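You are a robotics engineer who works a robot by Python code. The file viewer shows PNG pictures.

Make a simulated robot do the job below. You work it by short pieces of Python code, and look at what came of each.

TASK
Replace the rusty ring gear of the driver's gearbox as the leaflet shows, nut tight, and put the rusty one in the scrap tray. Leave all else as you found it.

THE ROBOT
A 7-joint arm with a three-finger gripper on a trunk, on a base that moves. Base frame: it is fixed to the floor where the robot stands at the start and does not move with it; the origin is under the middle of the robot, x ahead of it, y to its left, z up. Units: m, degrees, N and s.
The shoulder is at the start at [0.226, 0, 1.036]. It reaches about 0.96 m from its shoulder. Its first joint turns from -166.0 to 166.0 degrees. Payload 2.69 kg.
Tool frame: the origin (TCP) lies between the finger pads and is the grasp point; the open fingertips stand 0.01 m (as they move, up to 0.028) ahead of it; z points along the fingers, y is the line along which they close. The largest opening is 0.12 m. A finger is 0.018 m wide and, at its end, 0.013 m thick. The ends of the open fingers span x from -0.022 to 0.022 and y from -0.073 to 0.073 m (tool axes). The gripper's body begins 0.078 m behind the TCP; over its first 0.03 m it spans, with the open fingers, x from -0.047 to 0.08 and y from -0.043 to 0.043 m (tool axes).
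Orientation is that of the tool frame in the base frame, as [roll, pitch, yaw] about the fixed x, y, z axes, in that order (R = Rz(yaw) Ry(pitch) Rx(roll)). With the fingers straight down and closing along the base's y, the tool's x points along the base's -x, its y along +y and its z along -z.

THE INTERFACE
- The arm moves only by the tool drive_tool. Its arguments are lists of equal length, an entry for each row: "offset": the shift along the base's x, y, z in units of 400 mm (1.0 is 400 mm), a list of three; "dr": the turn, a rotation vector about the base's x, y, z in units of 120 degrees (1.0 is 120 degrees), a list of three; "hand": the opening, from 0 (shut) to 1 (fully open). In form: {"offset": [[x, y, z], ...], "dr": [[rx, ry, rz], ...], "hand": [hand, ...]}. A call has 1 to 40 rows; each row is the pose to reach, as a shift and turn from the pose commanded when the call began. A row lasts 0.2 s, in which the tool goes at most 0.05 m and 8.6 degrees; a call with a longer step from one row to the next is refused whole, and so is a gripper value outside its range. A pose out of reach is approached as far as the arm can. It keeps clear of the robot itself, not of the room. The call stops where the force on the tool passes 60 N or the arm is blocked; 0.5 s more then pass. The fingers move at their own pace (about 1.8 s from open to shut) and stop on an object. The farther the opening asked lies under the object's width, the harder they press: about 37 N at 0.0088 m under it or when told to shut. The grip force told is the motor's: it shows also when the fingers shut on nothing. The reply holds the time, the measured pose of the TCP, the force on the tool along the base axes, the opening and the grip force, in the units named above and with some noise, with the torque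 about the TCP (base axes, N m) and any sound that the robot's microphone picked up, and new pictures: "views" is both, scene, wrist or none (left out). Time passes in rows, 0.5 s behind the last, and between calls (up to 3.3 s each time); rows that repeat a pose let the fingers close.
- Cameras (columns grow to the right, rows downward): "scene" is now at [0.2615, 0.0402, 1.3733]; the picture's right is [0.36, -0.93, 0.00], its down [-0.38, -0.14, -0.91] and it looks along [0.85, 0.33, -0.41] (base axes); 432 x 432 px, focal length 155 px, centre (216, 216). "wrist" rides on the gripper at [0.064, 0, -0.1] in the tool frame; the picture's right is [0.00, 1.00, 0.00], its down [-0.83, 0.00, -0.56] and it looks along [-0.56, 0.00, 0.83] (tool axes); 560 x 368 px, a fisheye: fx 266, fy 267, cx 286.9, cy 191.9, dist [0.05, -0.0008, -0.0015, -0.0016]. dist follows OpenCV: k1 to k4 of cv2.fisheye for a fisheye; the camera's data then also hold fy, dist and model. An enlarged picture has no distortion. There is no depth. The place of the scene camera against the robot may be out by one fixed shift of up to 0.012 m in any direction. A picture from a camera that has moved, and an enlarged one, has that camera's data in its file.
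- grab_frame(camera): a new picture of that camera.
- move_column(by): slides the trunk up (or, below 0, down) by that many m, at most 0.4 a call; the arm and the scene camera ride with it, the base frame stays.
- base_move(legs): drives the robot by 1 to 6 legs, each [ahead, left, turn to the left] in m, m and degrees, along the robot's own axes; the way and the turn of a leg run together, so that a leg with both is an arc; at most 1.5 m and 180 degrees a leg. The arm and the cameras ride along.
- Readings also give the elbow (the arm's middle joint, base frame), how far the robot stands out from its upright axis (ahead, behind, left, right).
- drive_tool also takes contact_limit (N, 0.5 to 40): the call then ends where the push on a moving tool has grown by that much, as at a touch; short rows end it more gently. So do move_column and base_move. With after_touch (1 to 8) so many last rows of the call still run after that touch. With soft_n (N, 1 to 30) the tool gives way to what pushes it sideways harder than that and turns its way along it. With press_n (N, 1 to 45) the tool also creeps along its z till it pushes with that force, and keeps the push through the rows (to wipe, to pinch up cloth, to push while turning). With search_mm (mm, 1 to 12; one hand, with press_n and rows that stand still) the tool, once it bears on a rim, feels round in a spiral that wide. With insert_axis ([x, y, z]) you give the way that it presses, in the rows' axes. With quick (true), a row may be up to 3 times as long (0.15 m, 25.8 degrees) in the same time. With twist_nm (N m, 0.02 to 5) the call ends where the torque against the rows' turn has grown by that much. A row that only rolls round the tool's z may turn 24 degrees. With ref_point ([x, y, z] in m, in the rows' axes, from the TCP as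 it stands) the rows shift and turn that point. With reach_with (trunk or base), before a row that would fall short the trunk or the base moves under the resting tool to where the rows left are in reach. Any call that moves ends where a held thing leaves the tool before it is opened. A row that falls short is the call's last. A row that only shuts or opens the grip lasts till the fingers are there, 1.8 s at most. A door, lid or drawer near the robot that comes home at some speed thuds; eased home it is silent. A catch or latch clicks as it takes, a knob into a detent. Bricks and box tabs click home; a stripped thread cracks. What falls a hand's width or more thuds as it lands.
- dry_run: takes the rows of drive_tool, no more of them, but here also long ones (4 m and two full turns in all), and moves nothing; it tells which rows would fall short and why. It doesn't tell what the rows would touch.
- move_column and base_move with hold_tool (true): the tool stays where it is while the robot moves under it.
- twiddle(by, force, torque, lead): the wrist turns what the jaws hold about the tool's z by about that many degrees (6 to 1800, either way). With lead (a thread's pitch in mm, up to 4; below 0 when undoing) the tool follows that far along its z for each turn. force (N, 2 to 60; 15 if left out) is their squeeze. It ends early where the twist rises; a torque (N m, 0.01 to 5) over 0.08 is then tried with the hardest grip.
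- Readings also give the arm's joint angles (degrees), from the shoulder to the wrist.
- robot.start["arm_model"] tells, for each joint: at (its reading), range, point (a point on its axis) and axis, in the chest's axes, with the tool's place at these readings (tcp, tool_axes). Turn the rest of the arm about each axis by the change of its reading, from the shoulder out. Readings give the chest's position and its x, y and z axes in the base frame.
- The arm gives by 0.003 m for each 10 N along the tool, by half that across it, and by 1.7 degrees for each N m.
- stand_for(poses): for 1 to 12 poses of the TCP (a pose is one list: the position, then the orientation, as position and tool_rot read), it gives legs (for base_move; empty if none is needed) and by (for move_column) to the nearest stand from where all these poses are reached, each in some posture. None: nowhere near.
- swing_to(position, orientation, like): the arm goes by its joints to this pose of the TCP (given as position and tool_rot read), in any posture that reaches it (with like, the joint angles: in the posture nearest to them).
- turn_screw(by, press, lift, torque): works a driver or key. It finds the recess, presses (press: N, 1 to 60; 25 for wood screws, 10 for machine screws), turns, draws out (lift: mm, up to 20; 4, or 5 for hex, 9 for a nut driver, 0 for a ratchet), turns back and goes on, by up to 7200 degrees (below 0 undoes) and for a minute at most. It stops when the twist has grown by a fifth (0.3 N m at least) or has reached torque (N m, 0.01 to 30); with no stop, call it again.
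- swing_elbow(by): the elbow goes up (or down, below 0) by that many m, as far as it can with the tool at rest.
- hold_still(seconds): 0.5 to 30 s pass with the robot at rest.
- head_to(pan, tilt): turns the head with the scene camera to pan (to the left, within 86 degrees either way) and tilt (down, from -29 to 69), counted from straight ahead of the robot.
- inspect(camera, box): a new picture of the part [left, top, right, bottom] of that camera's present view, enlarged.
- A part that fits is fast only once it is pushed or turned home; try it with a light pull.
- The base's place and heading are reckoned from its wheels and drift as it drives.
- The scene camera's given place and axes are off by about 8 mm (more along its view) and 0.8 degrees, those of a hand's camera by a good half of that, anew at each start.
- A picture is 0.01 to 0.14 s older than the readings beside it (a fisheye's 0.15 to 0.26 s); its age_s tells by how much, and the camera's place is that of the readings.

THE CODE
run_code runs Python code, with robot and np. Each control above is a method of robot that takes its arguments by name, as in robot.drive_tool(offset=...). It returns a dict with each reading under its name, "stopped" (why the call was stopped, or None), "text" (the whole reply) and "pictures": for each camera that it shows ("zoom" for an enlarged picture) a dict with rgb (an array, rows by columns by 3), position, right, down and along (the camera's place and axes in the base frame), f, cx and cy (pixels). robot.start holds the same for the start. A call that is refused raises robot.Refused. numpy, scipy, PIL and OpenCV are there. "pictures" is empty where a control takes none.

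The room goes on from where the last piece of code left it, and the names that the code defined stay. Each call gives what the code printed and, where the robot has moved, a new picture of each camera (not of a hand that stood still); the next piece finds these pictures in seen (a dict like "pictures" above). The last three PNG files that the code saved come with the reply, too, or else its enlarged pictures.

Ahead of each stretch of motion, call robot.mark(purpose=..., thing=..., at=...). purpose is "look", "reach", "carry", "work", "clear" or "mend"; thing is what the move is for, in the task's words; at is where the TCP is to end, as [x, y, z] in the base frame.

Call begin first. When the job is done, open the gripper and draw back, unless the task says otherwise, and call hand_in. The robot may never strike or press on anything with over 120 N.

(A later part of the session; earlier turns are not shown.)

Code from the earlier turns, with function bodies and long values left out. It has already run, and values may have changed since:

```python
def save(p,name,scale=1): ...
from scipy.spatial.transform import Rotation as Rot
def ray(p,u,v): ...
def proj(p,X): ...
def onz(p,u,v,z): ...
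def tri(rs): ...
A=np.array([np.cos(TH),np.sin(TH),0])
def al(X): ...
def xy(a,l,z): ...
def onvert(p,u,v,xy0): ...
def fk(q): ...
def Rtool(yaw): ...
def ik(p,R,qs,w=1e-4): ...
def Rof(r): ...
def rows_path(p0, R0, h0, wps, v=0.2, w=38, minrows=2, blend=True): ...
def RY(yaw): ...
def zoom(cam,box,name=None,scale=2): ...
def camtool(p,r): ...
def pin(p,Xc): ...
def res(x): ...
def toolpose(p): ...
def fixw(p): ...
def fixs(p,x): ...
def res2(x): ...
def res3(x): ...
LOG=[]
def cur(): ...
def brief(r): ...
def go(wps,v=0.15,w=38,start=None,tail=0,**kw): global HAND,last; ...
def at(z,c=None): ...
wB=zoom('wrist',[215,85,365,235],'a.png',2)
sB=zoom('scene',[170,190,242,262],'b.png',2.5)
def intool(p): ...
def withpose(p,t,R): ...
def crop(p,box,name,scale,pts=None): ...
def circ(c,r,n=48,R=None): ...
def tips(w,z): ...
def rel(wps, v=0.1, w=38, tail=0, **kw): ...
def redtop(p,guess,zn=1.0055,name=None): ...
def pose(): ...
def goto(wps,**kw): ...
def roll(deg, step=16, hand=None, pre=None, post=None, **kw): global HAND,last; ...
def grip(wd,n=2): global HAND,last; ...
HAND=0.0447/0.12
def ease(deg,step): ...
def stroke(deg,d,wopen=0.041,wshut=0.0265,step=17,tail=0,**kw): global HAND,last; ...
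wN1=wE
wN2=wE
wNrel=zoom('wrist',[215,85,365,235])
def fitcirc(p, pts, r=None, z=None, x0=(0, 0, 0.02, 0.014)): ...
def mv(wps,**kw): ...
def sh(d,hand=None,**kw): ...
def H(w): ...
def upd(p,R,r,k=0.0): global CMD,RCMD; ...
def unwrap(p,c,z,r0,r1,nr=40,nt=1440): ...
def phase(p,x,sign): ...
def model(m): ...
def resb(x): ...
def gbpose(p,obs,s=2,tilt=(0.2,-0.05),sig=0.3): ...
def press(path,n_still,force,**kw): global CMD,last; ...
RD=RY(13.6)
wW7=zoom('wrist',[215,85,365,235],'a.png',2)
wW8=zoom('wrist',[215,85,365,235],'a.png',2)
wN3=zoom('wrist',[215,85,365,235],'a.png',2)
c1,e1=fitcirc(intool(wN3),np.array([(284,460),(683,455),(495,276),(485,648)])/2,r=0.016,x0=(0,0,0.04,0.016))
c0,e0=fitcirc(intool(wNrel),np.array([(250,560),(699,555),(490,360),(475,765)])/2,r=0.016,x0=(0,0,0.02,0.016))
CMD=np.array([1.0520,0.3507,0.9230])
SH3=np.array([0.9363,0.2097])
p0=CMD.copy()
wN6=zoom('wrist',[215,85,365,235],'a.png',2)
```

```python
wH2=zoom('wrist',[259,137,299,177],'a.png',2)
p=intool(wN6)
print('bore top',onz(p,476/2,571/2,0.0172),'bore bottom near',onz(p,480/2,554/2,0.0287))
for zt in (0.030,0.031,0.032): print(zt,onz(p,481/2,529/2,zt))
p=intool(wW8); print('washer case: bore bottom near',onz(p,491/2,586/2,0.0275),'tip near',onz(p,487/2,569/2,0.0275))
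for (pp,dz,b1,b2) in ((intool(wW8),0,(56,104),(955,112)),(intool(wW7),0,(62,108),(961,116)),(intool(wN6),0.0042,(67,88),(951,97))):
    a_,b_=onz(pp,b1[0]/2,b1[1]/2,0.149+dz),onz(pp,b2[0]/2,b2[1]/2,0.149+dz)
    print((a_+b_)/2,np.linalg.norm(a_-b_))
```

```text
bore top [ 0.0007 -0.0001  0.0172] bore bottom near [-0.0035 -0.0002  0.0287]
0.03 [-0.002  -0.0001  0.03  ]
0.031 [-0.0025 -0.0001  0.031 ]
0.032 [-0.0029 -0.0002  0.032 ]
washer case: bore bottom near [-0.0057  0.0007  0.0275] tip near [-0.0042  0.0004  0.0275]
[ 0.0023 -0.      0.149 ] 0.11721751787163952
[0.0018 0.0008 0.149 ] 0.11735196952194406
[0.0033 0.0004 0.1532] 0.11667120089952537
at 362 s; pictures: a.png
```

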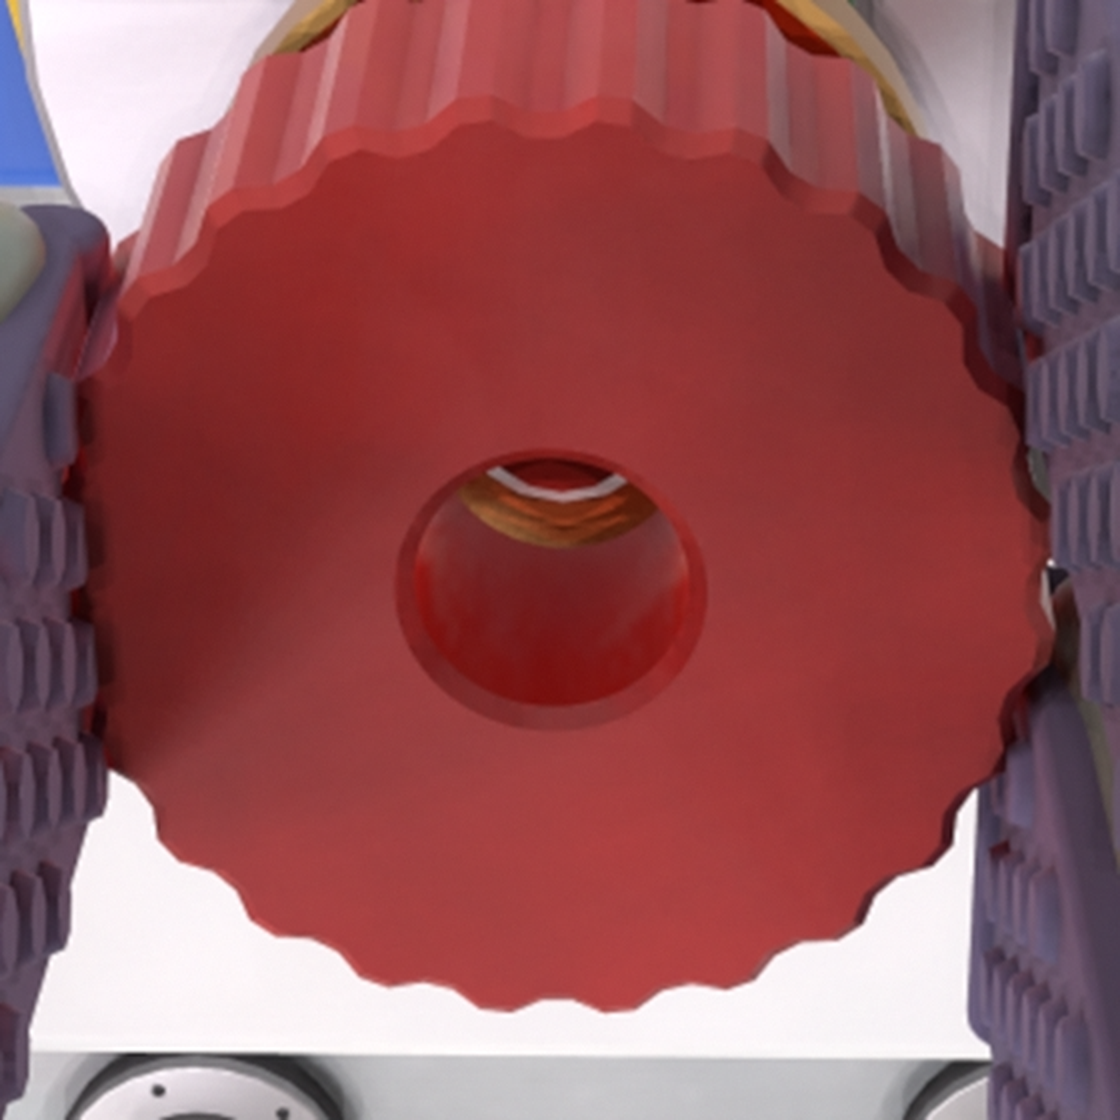

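```python
c=CMD-0.0003*A
r=mv([(c+np.array([0,0,-0.001]),RD,HAND),(np.array([c[0],c[1],1.023]),RD,HAND)],v=0.006,contact_limit=3.0)
wN7=zoom('wrist',[215,85,365,235],'a.png',2)
wH3=zoom('wrist',[259,137,299,177],'b.png',2)
s14=zoom('scene',[187,208,223,244],'c.png',2); print(CMD)
```

```text
t 363.6 stop stopped in row 8: the force on the tool changed by as much as was asked; the commanded pose now lies on the row's line, as far along as the tool got | read [0.9353, 0.2092, 1.0286] [-179.8, -0.1, 13.6] | cam [0.9354 0.2092 1.0284] [-179.66   -0.12   13.81] 
   F [-0.9, 0.2, -3.0] M [0.05, 0.0, 0.0] w 0.0296 ff 15.7 elbow [0.6863, 0.4611, 1.1969] q [-65.8, 113.3, 63.7, 122.0, 56.3, 98.1, -63.7]
    joints allow a turn about the tool's z of : [240.0, -30.0]
    stopped in row 8 : the force on the tool changed by as much as was asked; the commanded pose now lies on the row's line, as far along as the tool got
[0.936  0.2096 1.0286]
at 364 s; pictures: scene, wrist, a.png, b.png, c.png
```

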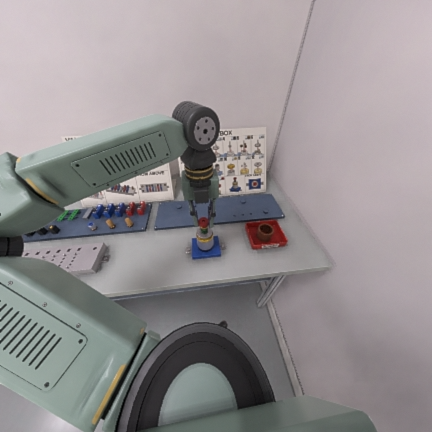

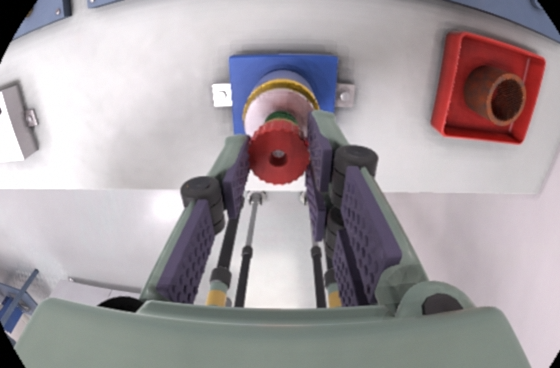

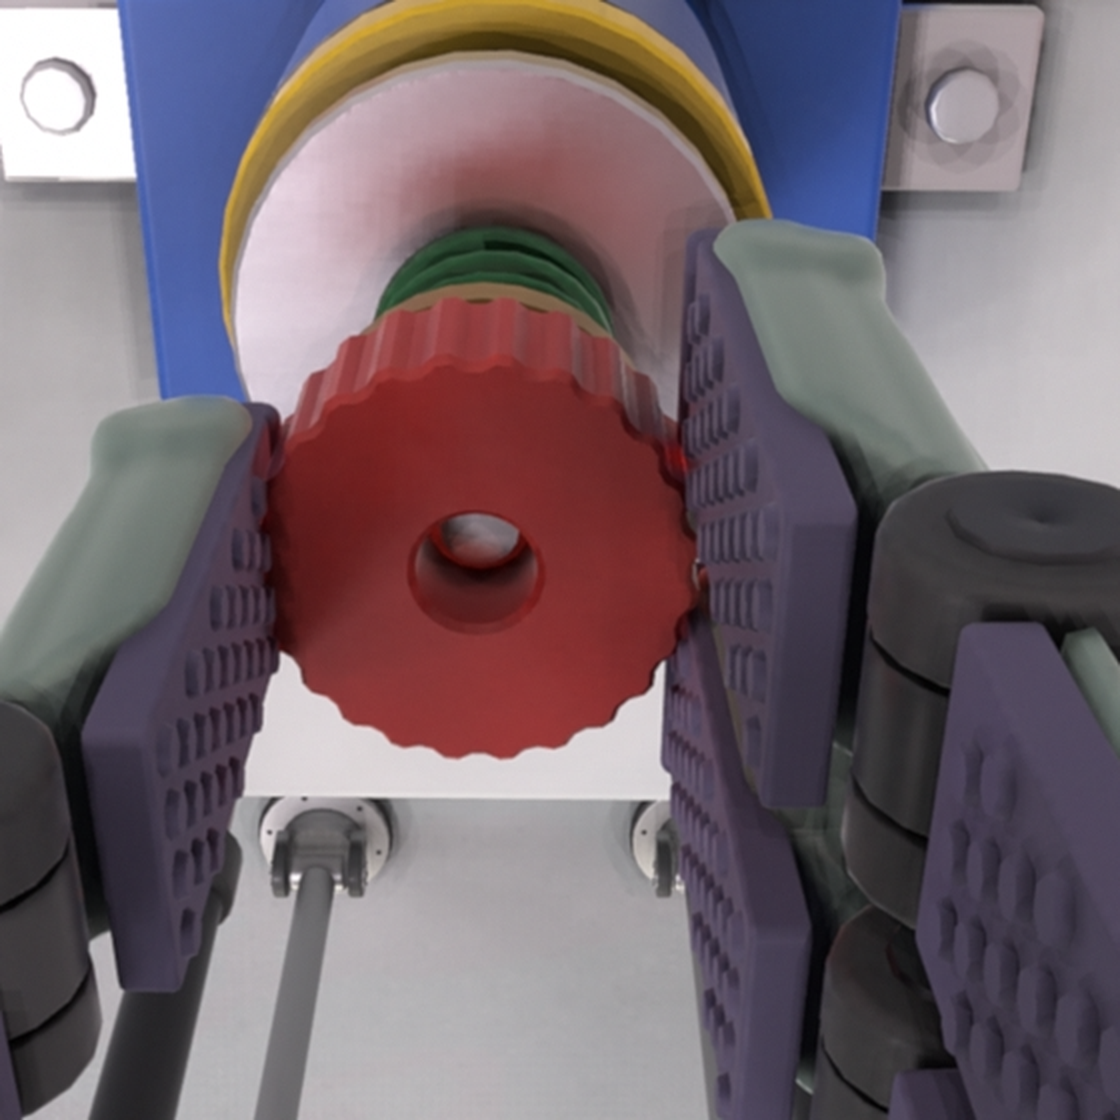

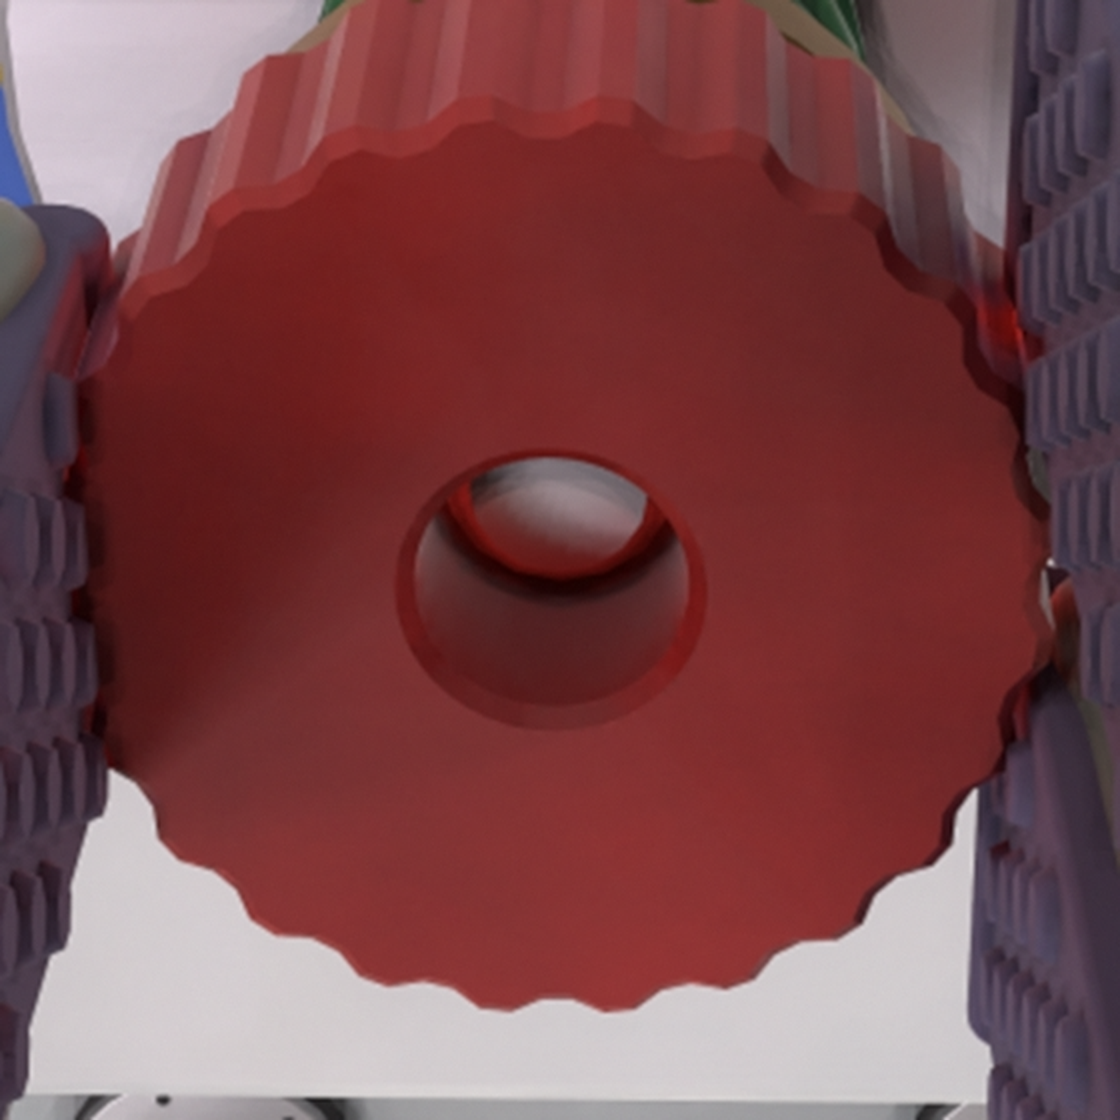

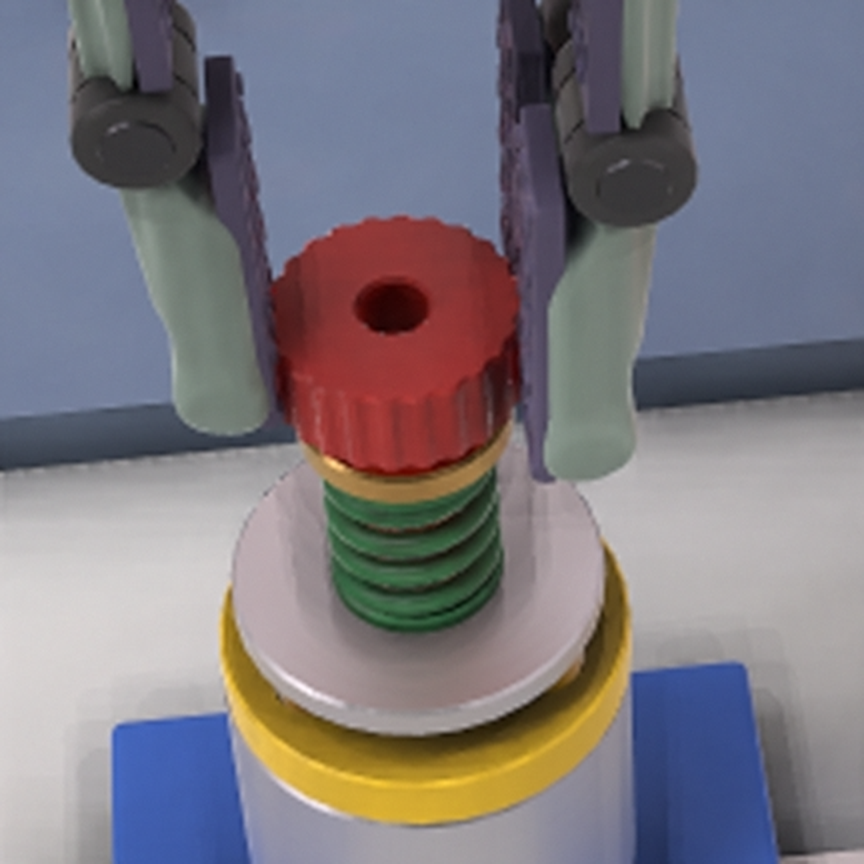

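```python
robot.mark(purpose='work',thing='nut',at=[0.9365,0.2097,1.023])
angs=ease(-205,8.4); print(len(angs),np.abs(np.diff(np.r_[0,angs])).max())
last=robot.drive_tool(offset=[[0,0,0]]*len(angs),dr=[[0,0,a/120] for a in angs],hand=[HAND]*len(angs),ref_point=(0.0005*A).tolist(),press_n=3,twist_nm=0.3); brief(last)
wN8=zoom('wrist',[215,85,365,235],'a.png',2)
s15=zoom('scene',[187,208,223,244],'c.png',2)
```

```text
26 8.200000000000017
t 369.1 stop None | read [0.9372, 0.2111, 1.0266] [-179.7, -0.2, 168.2] | cam [0.9357 0.2092 1.0269] [-179.67   -0.34  168.71] 
   F [-3.1, 1.0, 2.6] M [0.0, 0.02, 0.04] w 0.0296 ff 15.6 elbow [0.7538, 0.4691, 1.0876] q [-54.7, 94.8, 54.7, 121.8, 64.9, 116.4, 130.9]
    joints allow a turn about the tool's z of : [40.0, -130.0]
at 369 s; pictures: scene, wrist, a.png, c.png
```

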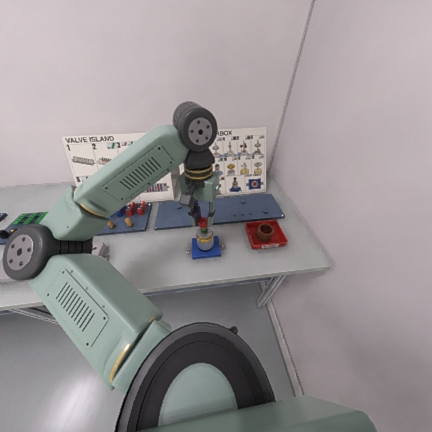

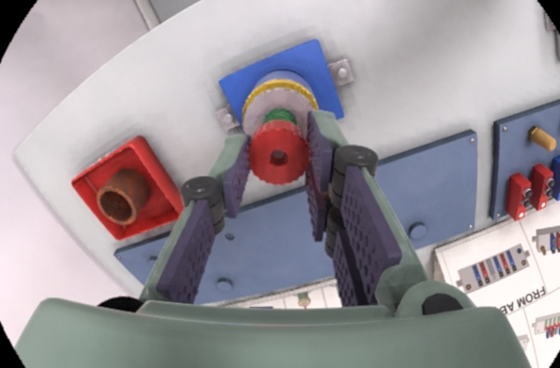

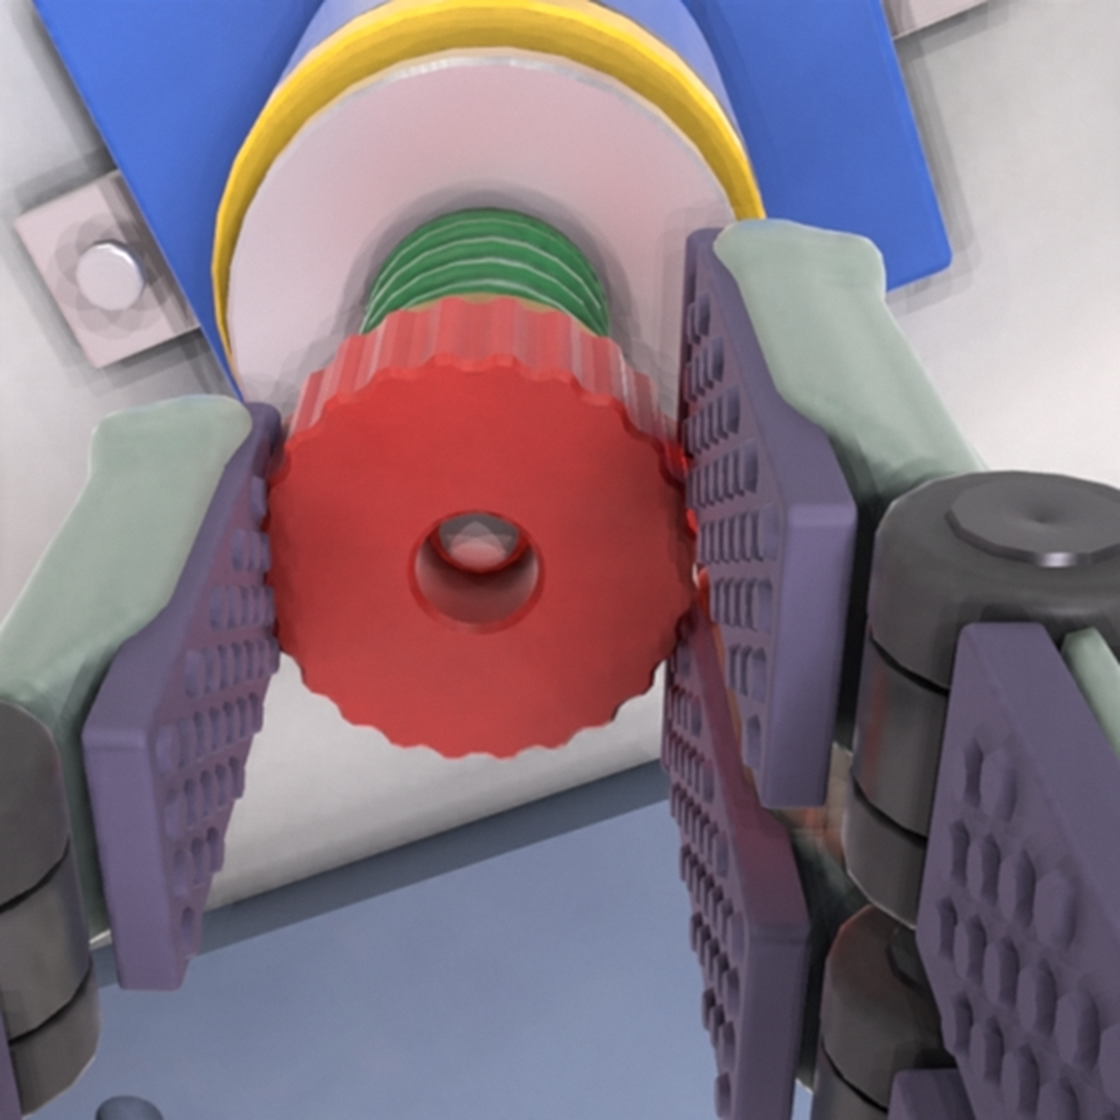

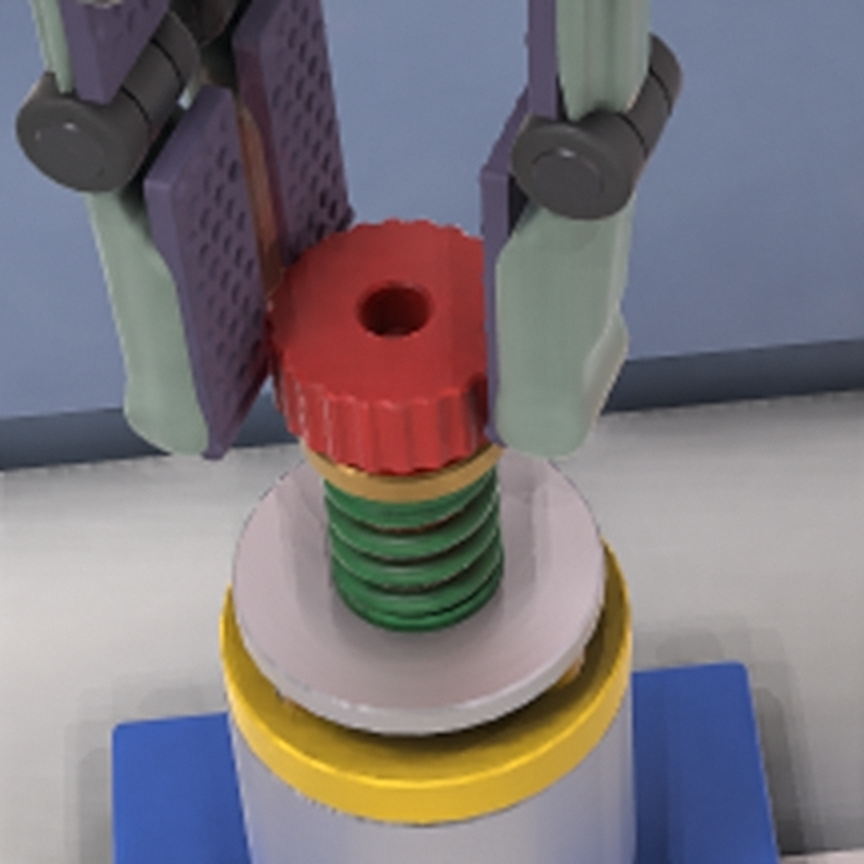

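```python
def tipz(name=None):
    return zoom('wrist',[259,137,299,177],name,2)
r=stroke(-205,[-0.0005,0.0001,0.0],twist_nm=0.25)
if r['stopped'] is None:
    r=stroke(-205,[0,0,-0.0006],twist_nm=0.25)
wN9=zoom('wrist',[215,85,365,235],'a.png',2)
s16=zoom('scene',[187,208,223,244],'c.png',2)
```

```text
t 376.1 stop None | read [0.9369, 0.2092, 1.0248] [-179.7, -0.2, 168.1] | cam [0.9354 0.2078 1.0249] [-179.65   -0.3   168.6 ] 
   F [-2.5, -2.5, 0.2] M [-0.05, 0.1, 0.02] w 0.0303 ff 13.2 elbow [0.7085, 0.4694, 1.154] q [-62.3, 106.4, 61.3, 122.2, 59.7, 103.8, 137.8]
    joints allow a turn about the tool's z of : [40.0, -70.0]
t 383.4 stop None | read [0.9368, 0.209, 1.0256] [180.0, -0.1, 168.6] | cam [0.9345 0.2098 1.0244] [179.92  -0.17 168.85] 
   F [-1.3, 2.3, -0.9] M [0.08, -0.03, 0.05] w 0.0295 ff 9.5 elbow [0.7074, 0.4698, 1.1559] q [-62.2, 106.6, 61.1, 122.1, 59.8, 104.0, 137.5]
    joints allow a turn about the tool's z of : [40.0, -60.0]
at 383 s; pictures: scene, wrist, a.png, c.png
```

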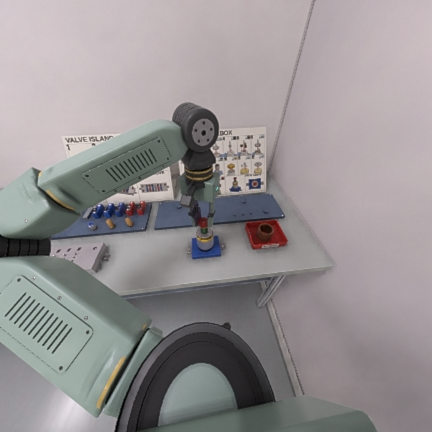

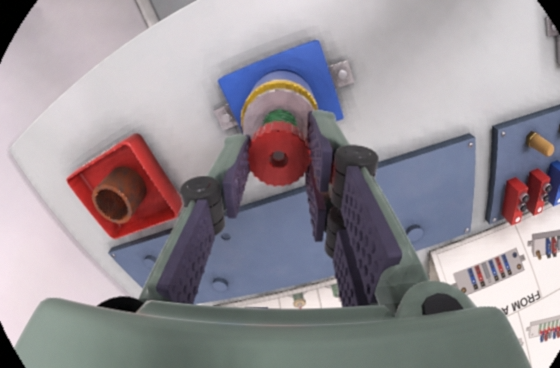

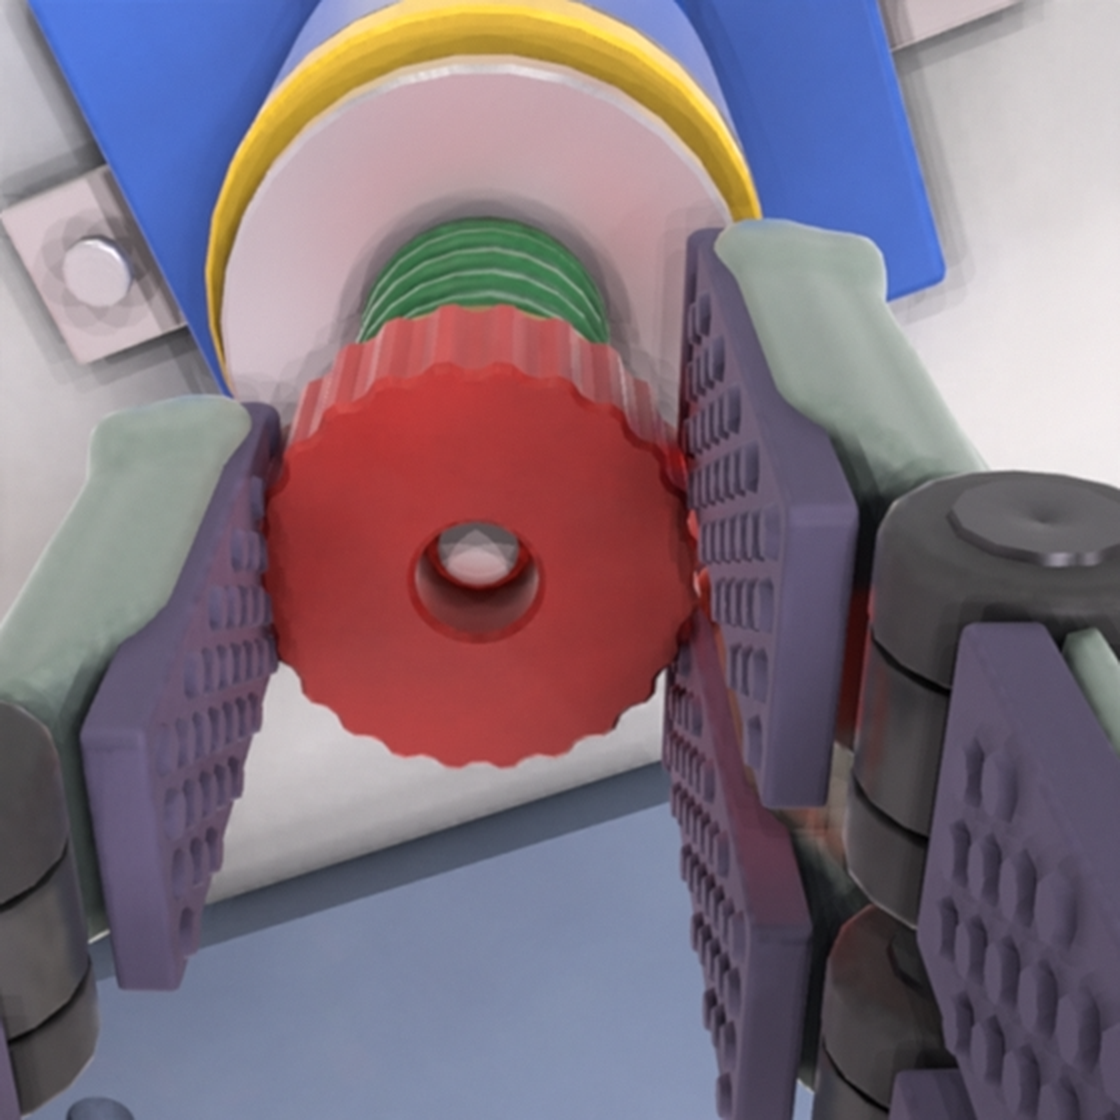

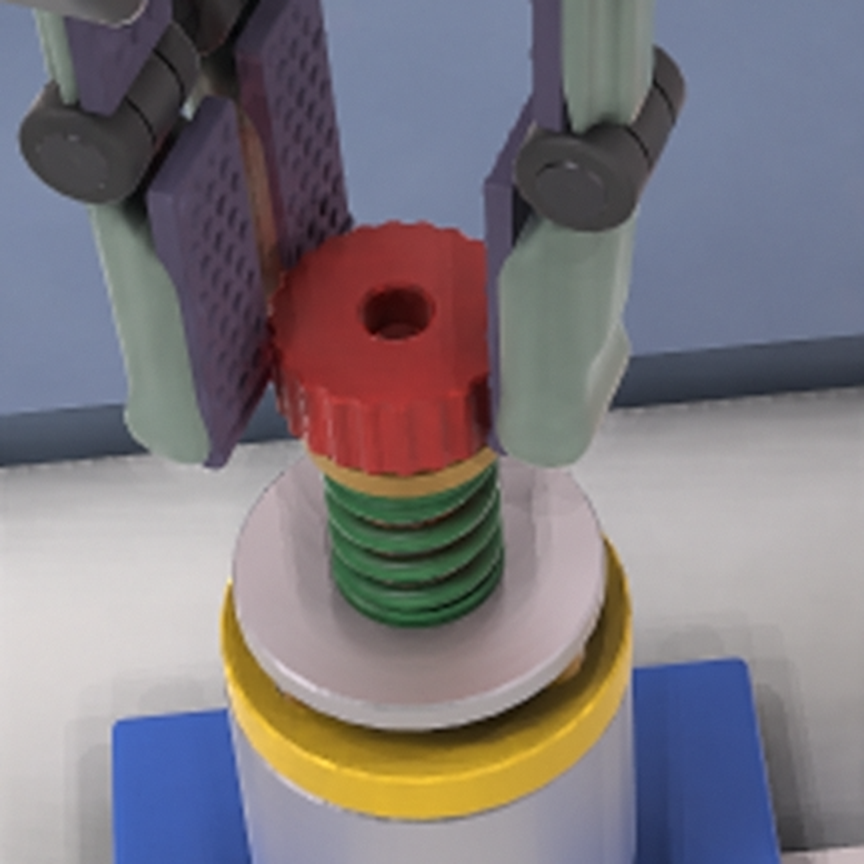

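```python
for k in range(3):
    r=stroke(-205,[0,0,-0.00055],twist_nm=0.25)
    if r['stopped']: break
wN10=zoom('wrist',[215,85,365,235],'a.png',2)
s17=zoom('scene',[187,208,223,244],'c.png',2)
```

```text
t 390.6 stop None | read [0.9362, 0.2096, 1.0238] [-180.0, -0.4, 168.2] | cam [0.9337 0.2078 1.0242] [-179.82   -0.48  168.51] 
   F [-3.8, -0.1, -0.5] M [0.04, 0.08, 0.07] w 0.0305 ff 11.9 elbow [0.7101, 0.4707, 1.157] q [-62.1, 106.5, 61.4, 122.2, 59.7, 103.9, 137.8]
    joints allow a turn about the tool's z of : [40.0, -60.0]
t 397.6 stop None | read [0.9352, 0.2102, 1.0235] [-179.8, -0.4, 168.8] | cam [0.935  0.2082 1.0236] [-179.78   -0.43  169.  ] 
   F [-2.9, 0.5, -0.1] M [0.01, 0.11, 0.01] w 0.0295 ff 10.1 elbow [0.7093, 0.4712, 1.1573] q [-62.4, 106.7, 61.5, 122.1, 59.5, 103.8, 137.6]
    joints allow a turn about the tool's z of : [40.0, -60.0]
t 404.6 stop None | read [0.9373, 0.2096, 1.0229] [-179.6, -0.1, 168.3] | cam [0.934  0.2087 1.0242] [-179.71   -0.36  168.47] 
   F [-3.1, -3.6, 0.2] M [0.0, 0.09, 0.02] w 0.0301 ff 12.0 elbow [0.7138, 0.4716, 1.1485] q [-61.5, 104.8, 60.7, 122.3, 60.5, 105.2, 136.9]
    joints allow a turn about the tool's z of : [40.0, -70.0]
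at 405 s; pictures: scene, wrist, a.png, c.png
```

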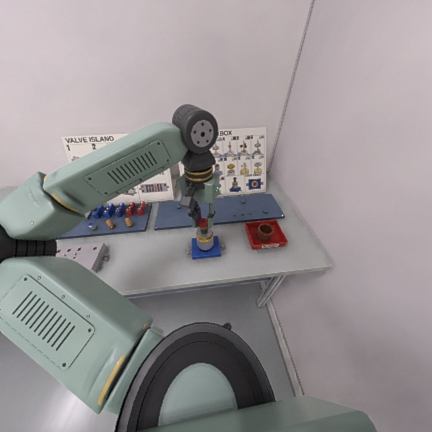

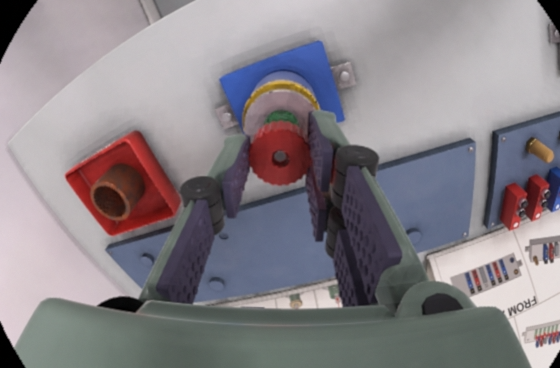

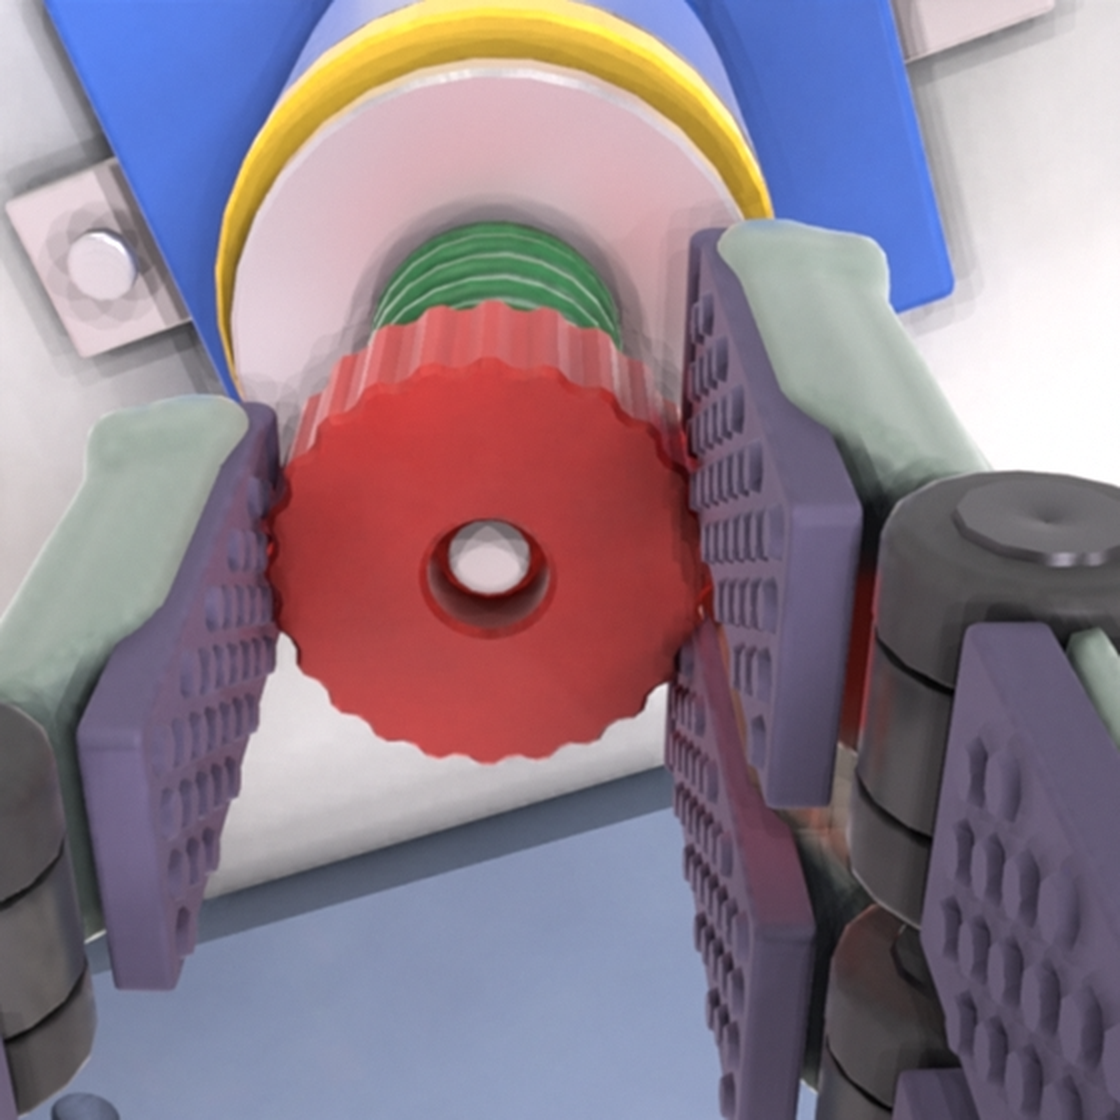

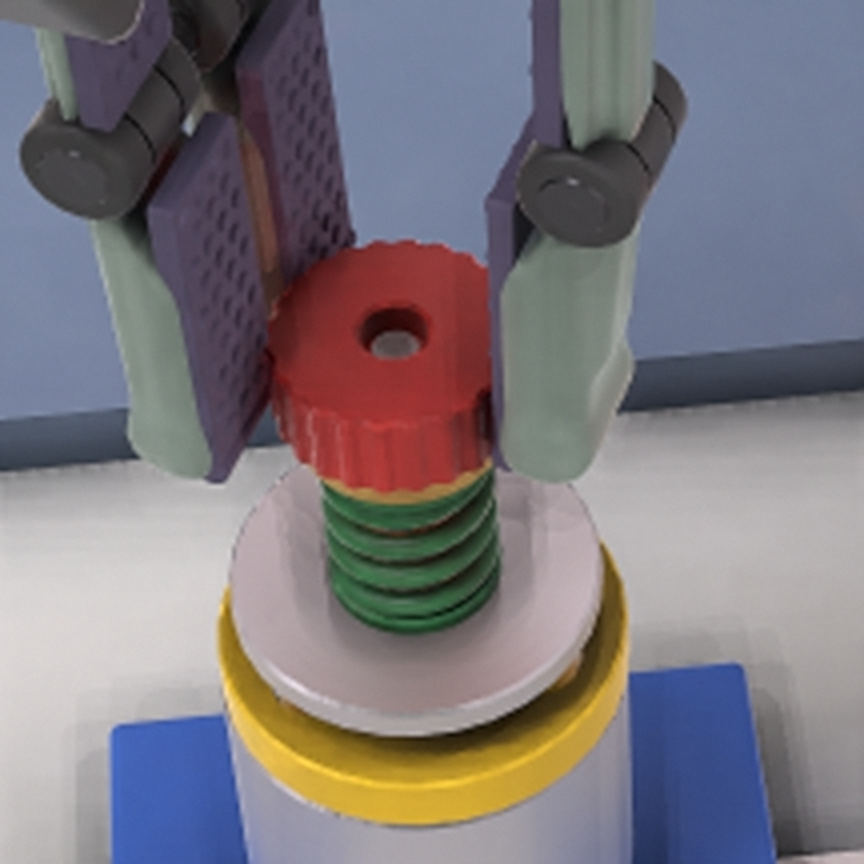

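```python
save(wB,'a.png',2); save(sB,'b.png',2)
for r_,t_,R_ in LOG[:22]:
    print(r_['clock'],r_['position'],r_['tool_rot'],r_['moment'],r_['width'],r_['finger_force'],r_['stopped'],{k:r_[k] for k in r_ if k not in ('stopped','text','clock','position','tool_rot','ft_force','moment','width','finger_force','joint angles','elbow','trunk travel left (down, up)','robot x, y, heading','stands out','chest position','chest axes','head pan, tilt','pictures',"joints allow a turn about the tool's z of")})
```

```text
11.3 [0.9374, 0.2099, 1.0241] [179.9, 0.0, 13.5] [0.0, 0.02, -0.01] 0.0511 0.0 None {}
12.0 [0.9381, 0.2106, 1.0218] [179.9, 0.0, 13.6] [0.0, 0.01, 0.0] 0.0384 0.0 None {}
60.6 [0.9369, 0.2088, 1.0245] [-180.0, -0.7, -167.7] [0.0, 0.0, 0.02] 0.0462 0.0 None {'mean force': [0.19, 0.01, 0.03], 'fingers rolled': -360.0, 'strokes': 5}
61.6 [0.9365, 0.2114, 1.0229] [-179.9, -0.2, -167.7] [-0.01, 0.02, 0.01] 0.0408 0.1 None {}
126.0 [0.9369, 0.2095, 1.0317] [-179.7, 0.4, -97.8] [0.0, 0.01, -0.01] 0.0447 0.1 None {'mean force': [-0.04, -0.01, 0.13], 'fingers rolled': -430.0, 'strokes': 7}
129.2 [0.9368, 0.2103, 1.0249] [-180.0, -0.1, 175.3] [0.0, 0.01, -0.02] 0.0421 0.0 None {}
129.9 [0.9368, 0.21, 1.0249] [-179.9, -0.1, 175.3] [-0.01, -0.01, 0.0] 0.0302 10.7 None {'mean force': [-0.04, -0.32, 0.1]}
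133.1 [0.9367, 0.2099, 1.0254] [-179.9, -0.1, 15.4] [0.05, 0.0, -0.03] 0.0298 9.0 None {}
140.1 [0.9365, 0.2101, 1.0262] [-179.9, -0.4, 15.5] [0.11, -0.05, -0.03] 0.0304 11.8 None {}
147.3 [0.9351, 0.2097, 1.0269] [-179.7, 0.1, 15.4] [0.07, 0.04, -0.03] 0.0304 11.1 None {}
154.6 [0.9376, 0.2095, 1.027] [179.8, 0.0, 15.3] [-0.02, 0.02, 0.0] 0.0294 9.9 None {}
156.1 [0.937, 0.21, 1.0416] [179.8, -0.1, 15.3] [0.03, -0.01, 0.01] 0.0294 9.1 None {}
159.1 [1.0516, 0.3481, 0.9167] [-179.8, 0.0, 13.4] [0.01, 0.02, -0.01] 0.0294 9.7 None {}
161.8 [1.0528, 0.3503, 0.904] [-179.8, 0.0, 13.4] [-0.02, -0.04, -0.04] 0.0294 9.8 stopped in row 10: the force on the tool changed by as much as was asked; the commanded pose now lies on the row's line, as far along as the tool got {'stopped in row 10': "the force on the tool changed by as much as was asked; the commanded pose now lies on the row's line, as far along as the tool got"}
163.1 [1.0523, 0.3499, 0.904] [-179.8, 0.0, 13.4] [0.01, 0.0, 0.0] 0.0422 0.0 None {'mean force': [0.13, 0.2, -0.17]}
166.0 [0.9346, 0.2089, 1.0141] [-179.7, 0.0, 13.9] [-0.01, -0.02, -0.01] 0.0422 0.1 None {}
166.8 [0.9365, 0.2106, 1.0153] [-179.7, 0.0, 13.9] [-0.02, 0.0, -0.01] 0.0334 0.4 None {}
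167.5 [0.9376, 0.2118, 1.0148] [-179.7, 0.0, 13.9] [-0.01, 0.04, -0.01] 0.0269 13.5 None {'mean force': [-0.07, -0.02, -0.16]}
168.8 [0.9387, 0.2106, 1.0343] [-179.8, 0.0, 13.9] [-0.02, 0.02, 0.01] 0.0265 13.3 None {}
171.5 [1.1424, 0.3, 0.928] [179.7, -0.1, 13.4] [-0.02, -0.03, 0.0] 0.0265 12.6 None {'mean force': [0.15, -0.04, -0.27]}
174.0 [1.1465, 0.302, 0.908] [179.7, -0.1, 13.4] [-0.02, -0.01, -0.04] 0.0265 12.4 stopped in row 10: the force on the tool changed by as much as was asked; the commanded pose now lies on the row's line, as far along as the tool got {'stopped in row 10': "the force on the tool changed by as much as was asked; the commanded pose now lies on the row's line, as far along as the tool got"}
174.5 [1.1474, 0.3024, 0.9092] [179.7, -0.1, 13.4] [0.03, 0.0, -0.02] 0.0375 0.0 None {'mean force': [0.14, -0.08, 0.14]}
at 405 s; pictures: a.png, b.png
```

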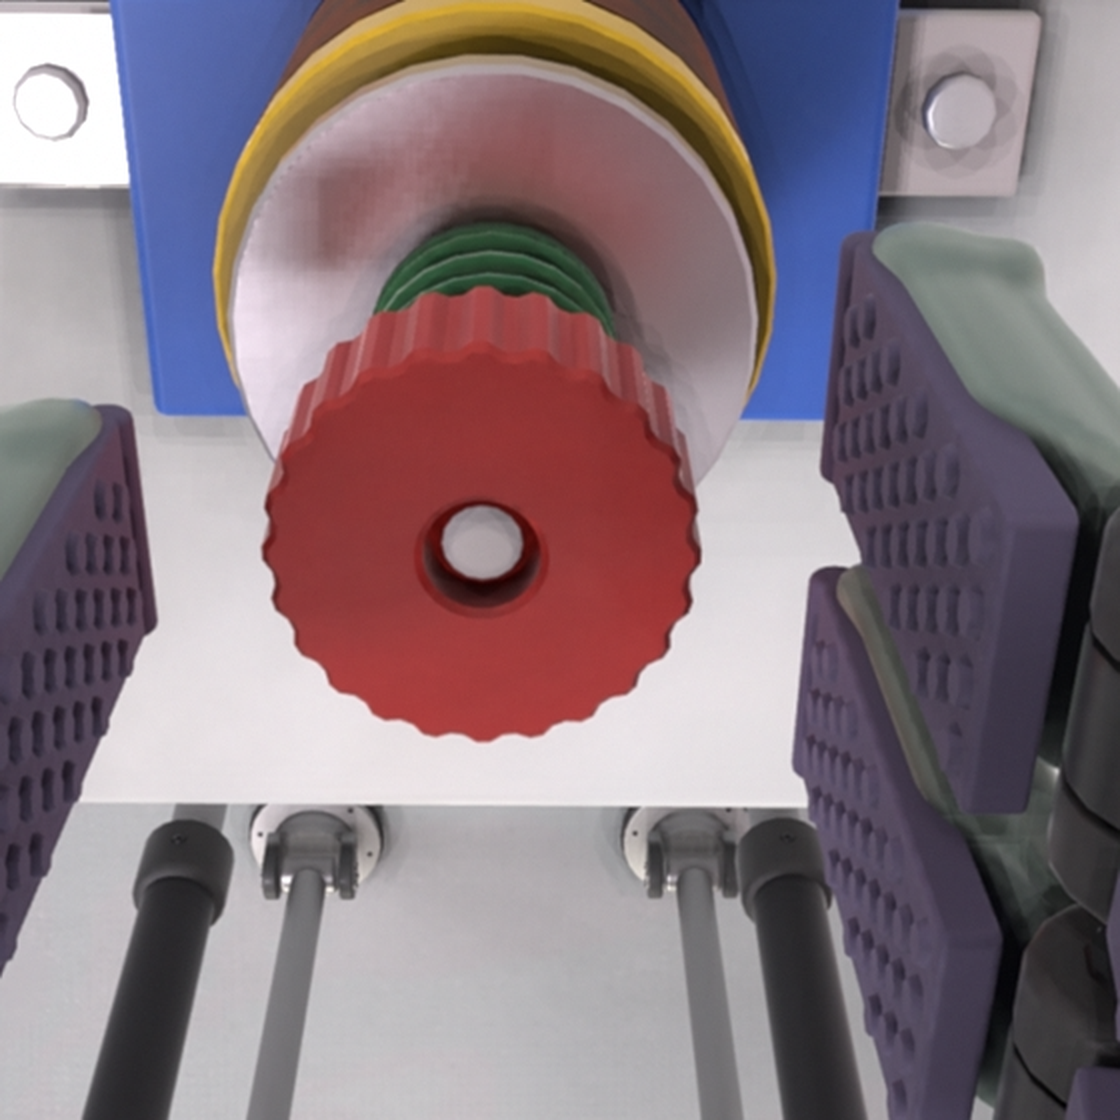

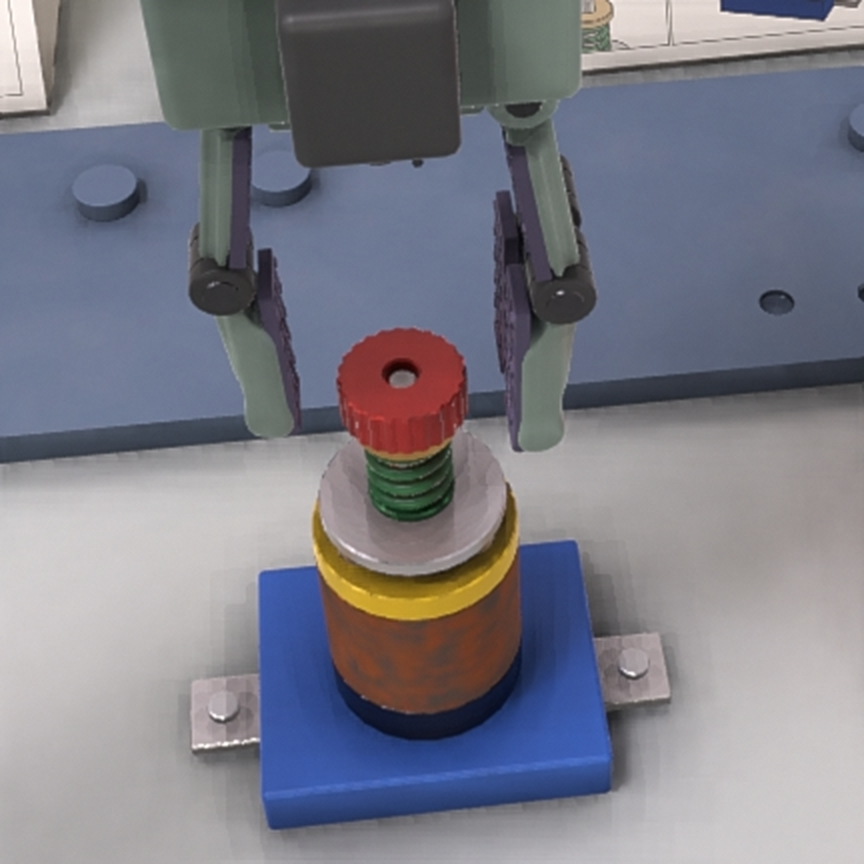

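```python
r=stroke(-205,[-0.0002,0,-0.00055],step=14,twist_nm=0.15)
wN11=zoom('wrist',[215,85,365,235],'a.png',2)
s18=zoom('scene',[187,208,223,244],'c.png',2)
```

```text
t 413.3 stop stopped in row 30: the torque grew by the amount asked; the commanded pose is now the measured one | read [0.9363, 0.2091, 1.0234] [-179.9, -0.6, 174.2] | cam [0.9363 0.2098 1.0236] [-179.96   -0.67  174.35] 
   F [0.2, -0.4, -0.6] M [0.0, 0.05, -0.01] w 0.0297 ff 10.1 elbow [0.7096, 0.4701, 1.1608] q [-62.8, 107.5, 62.0, 122.1, 59.2, 103.0, 132.6]
    joints allow a turn about the tool's z of : [40.0, -60.0]
    stopped in row 30 : the torque grew by the amount asked; the commanded pose is now the measured one
at 413 s; pictures: scene, wrist, a.png, c.png
```

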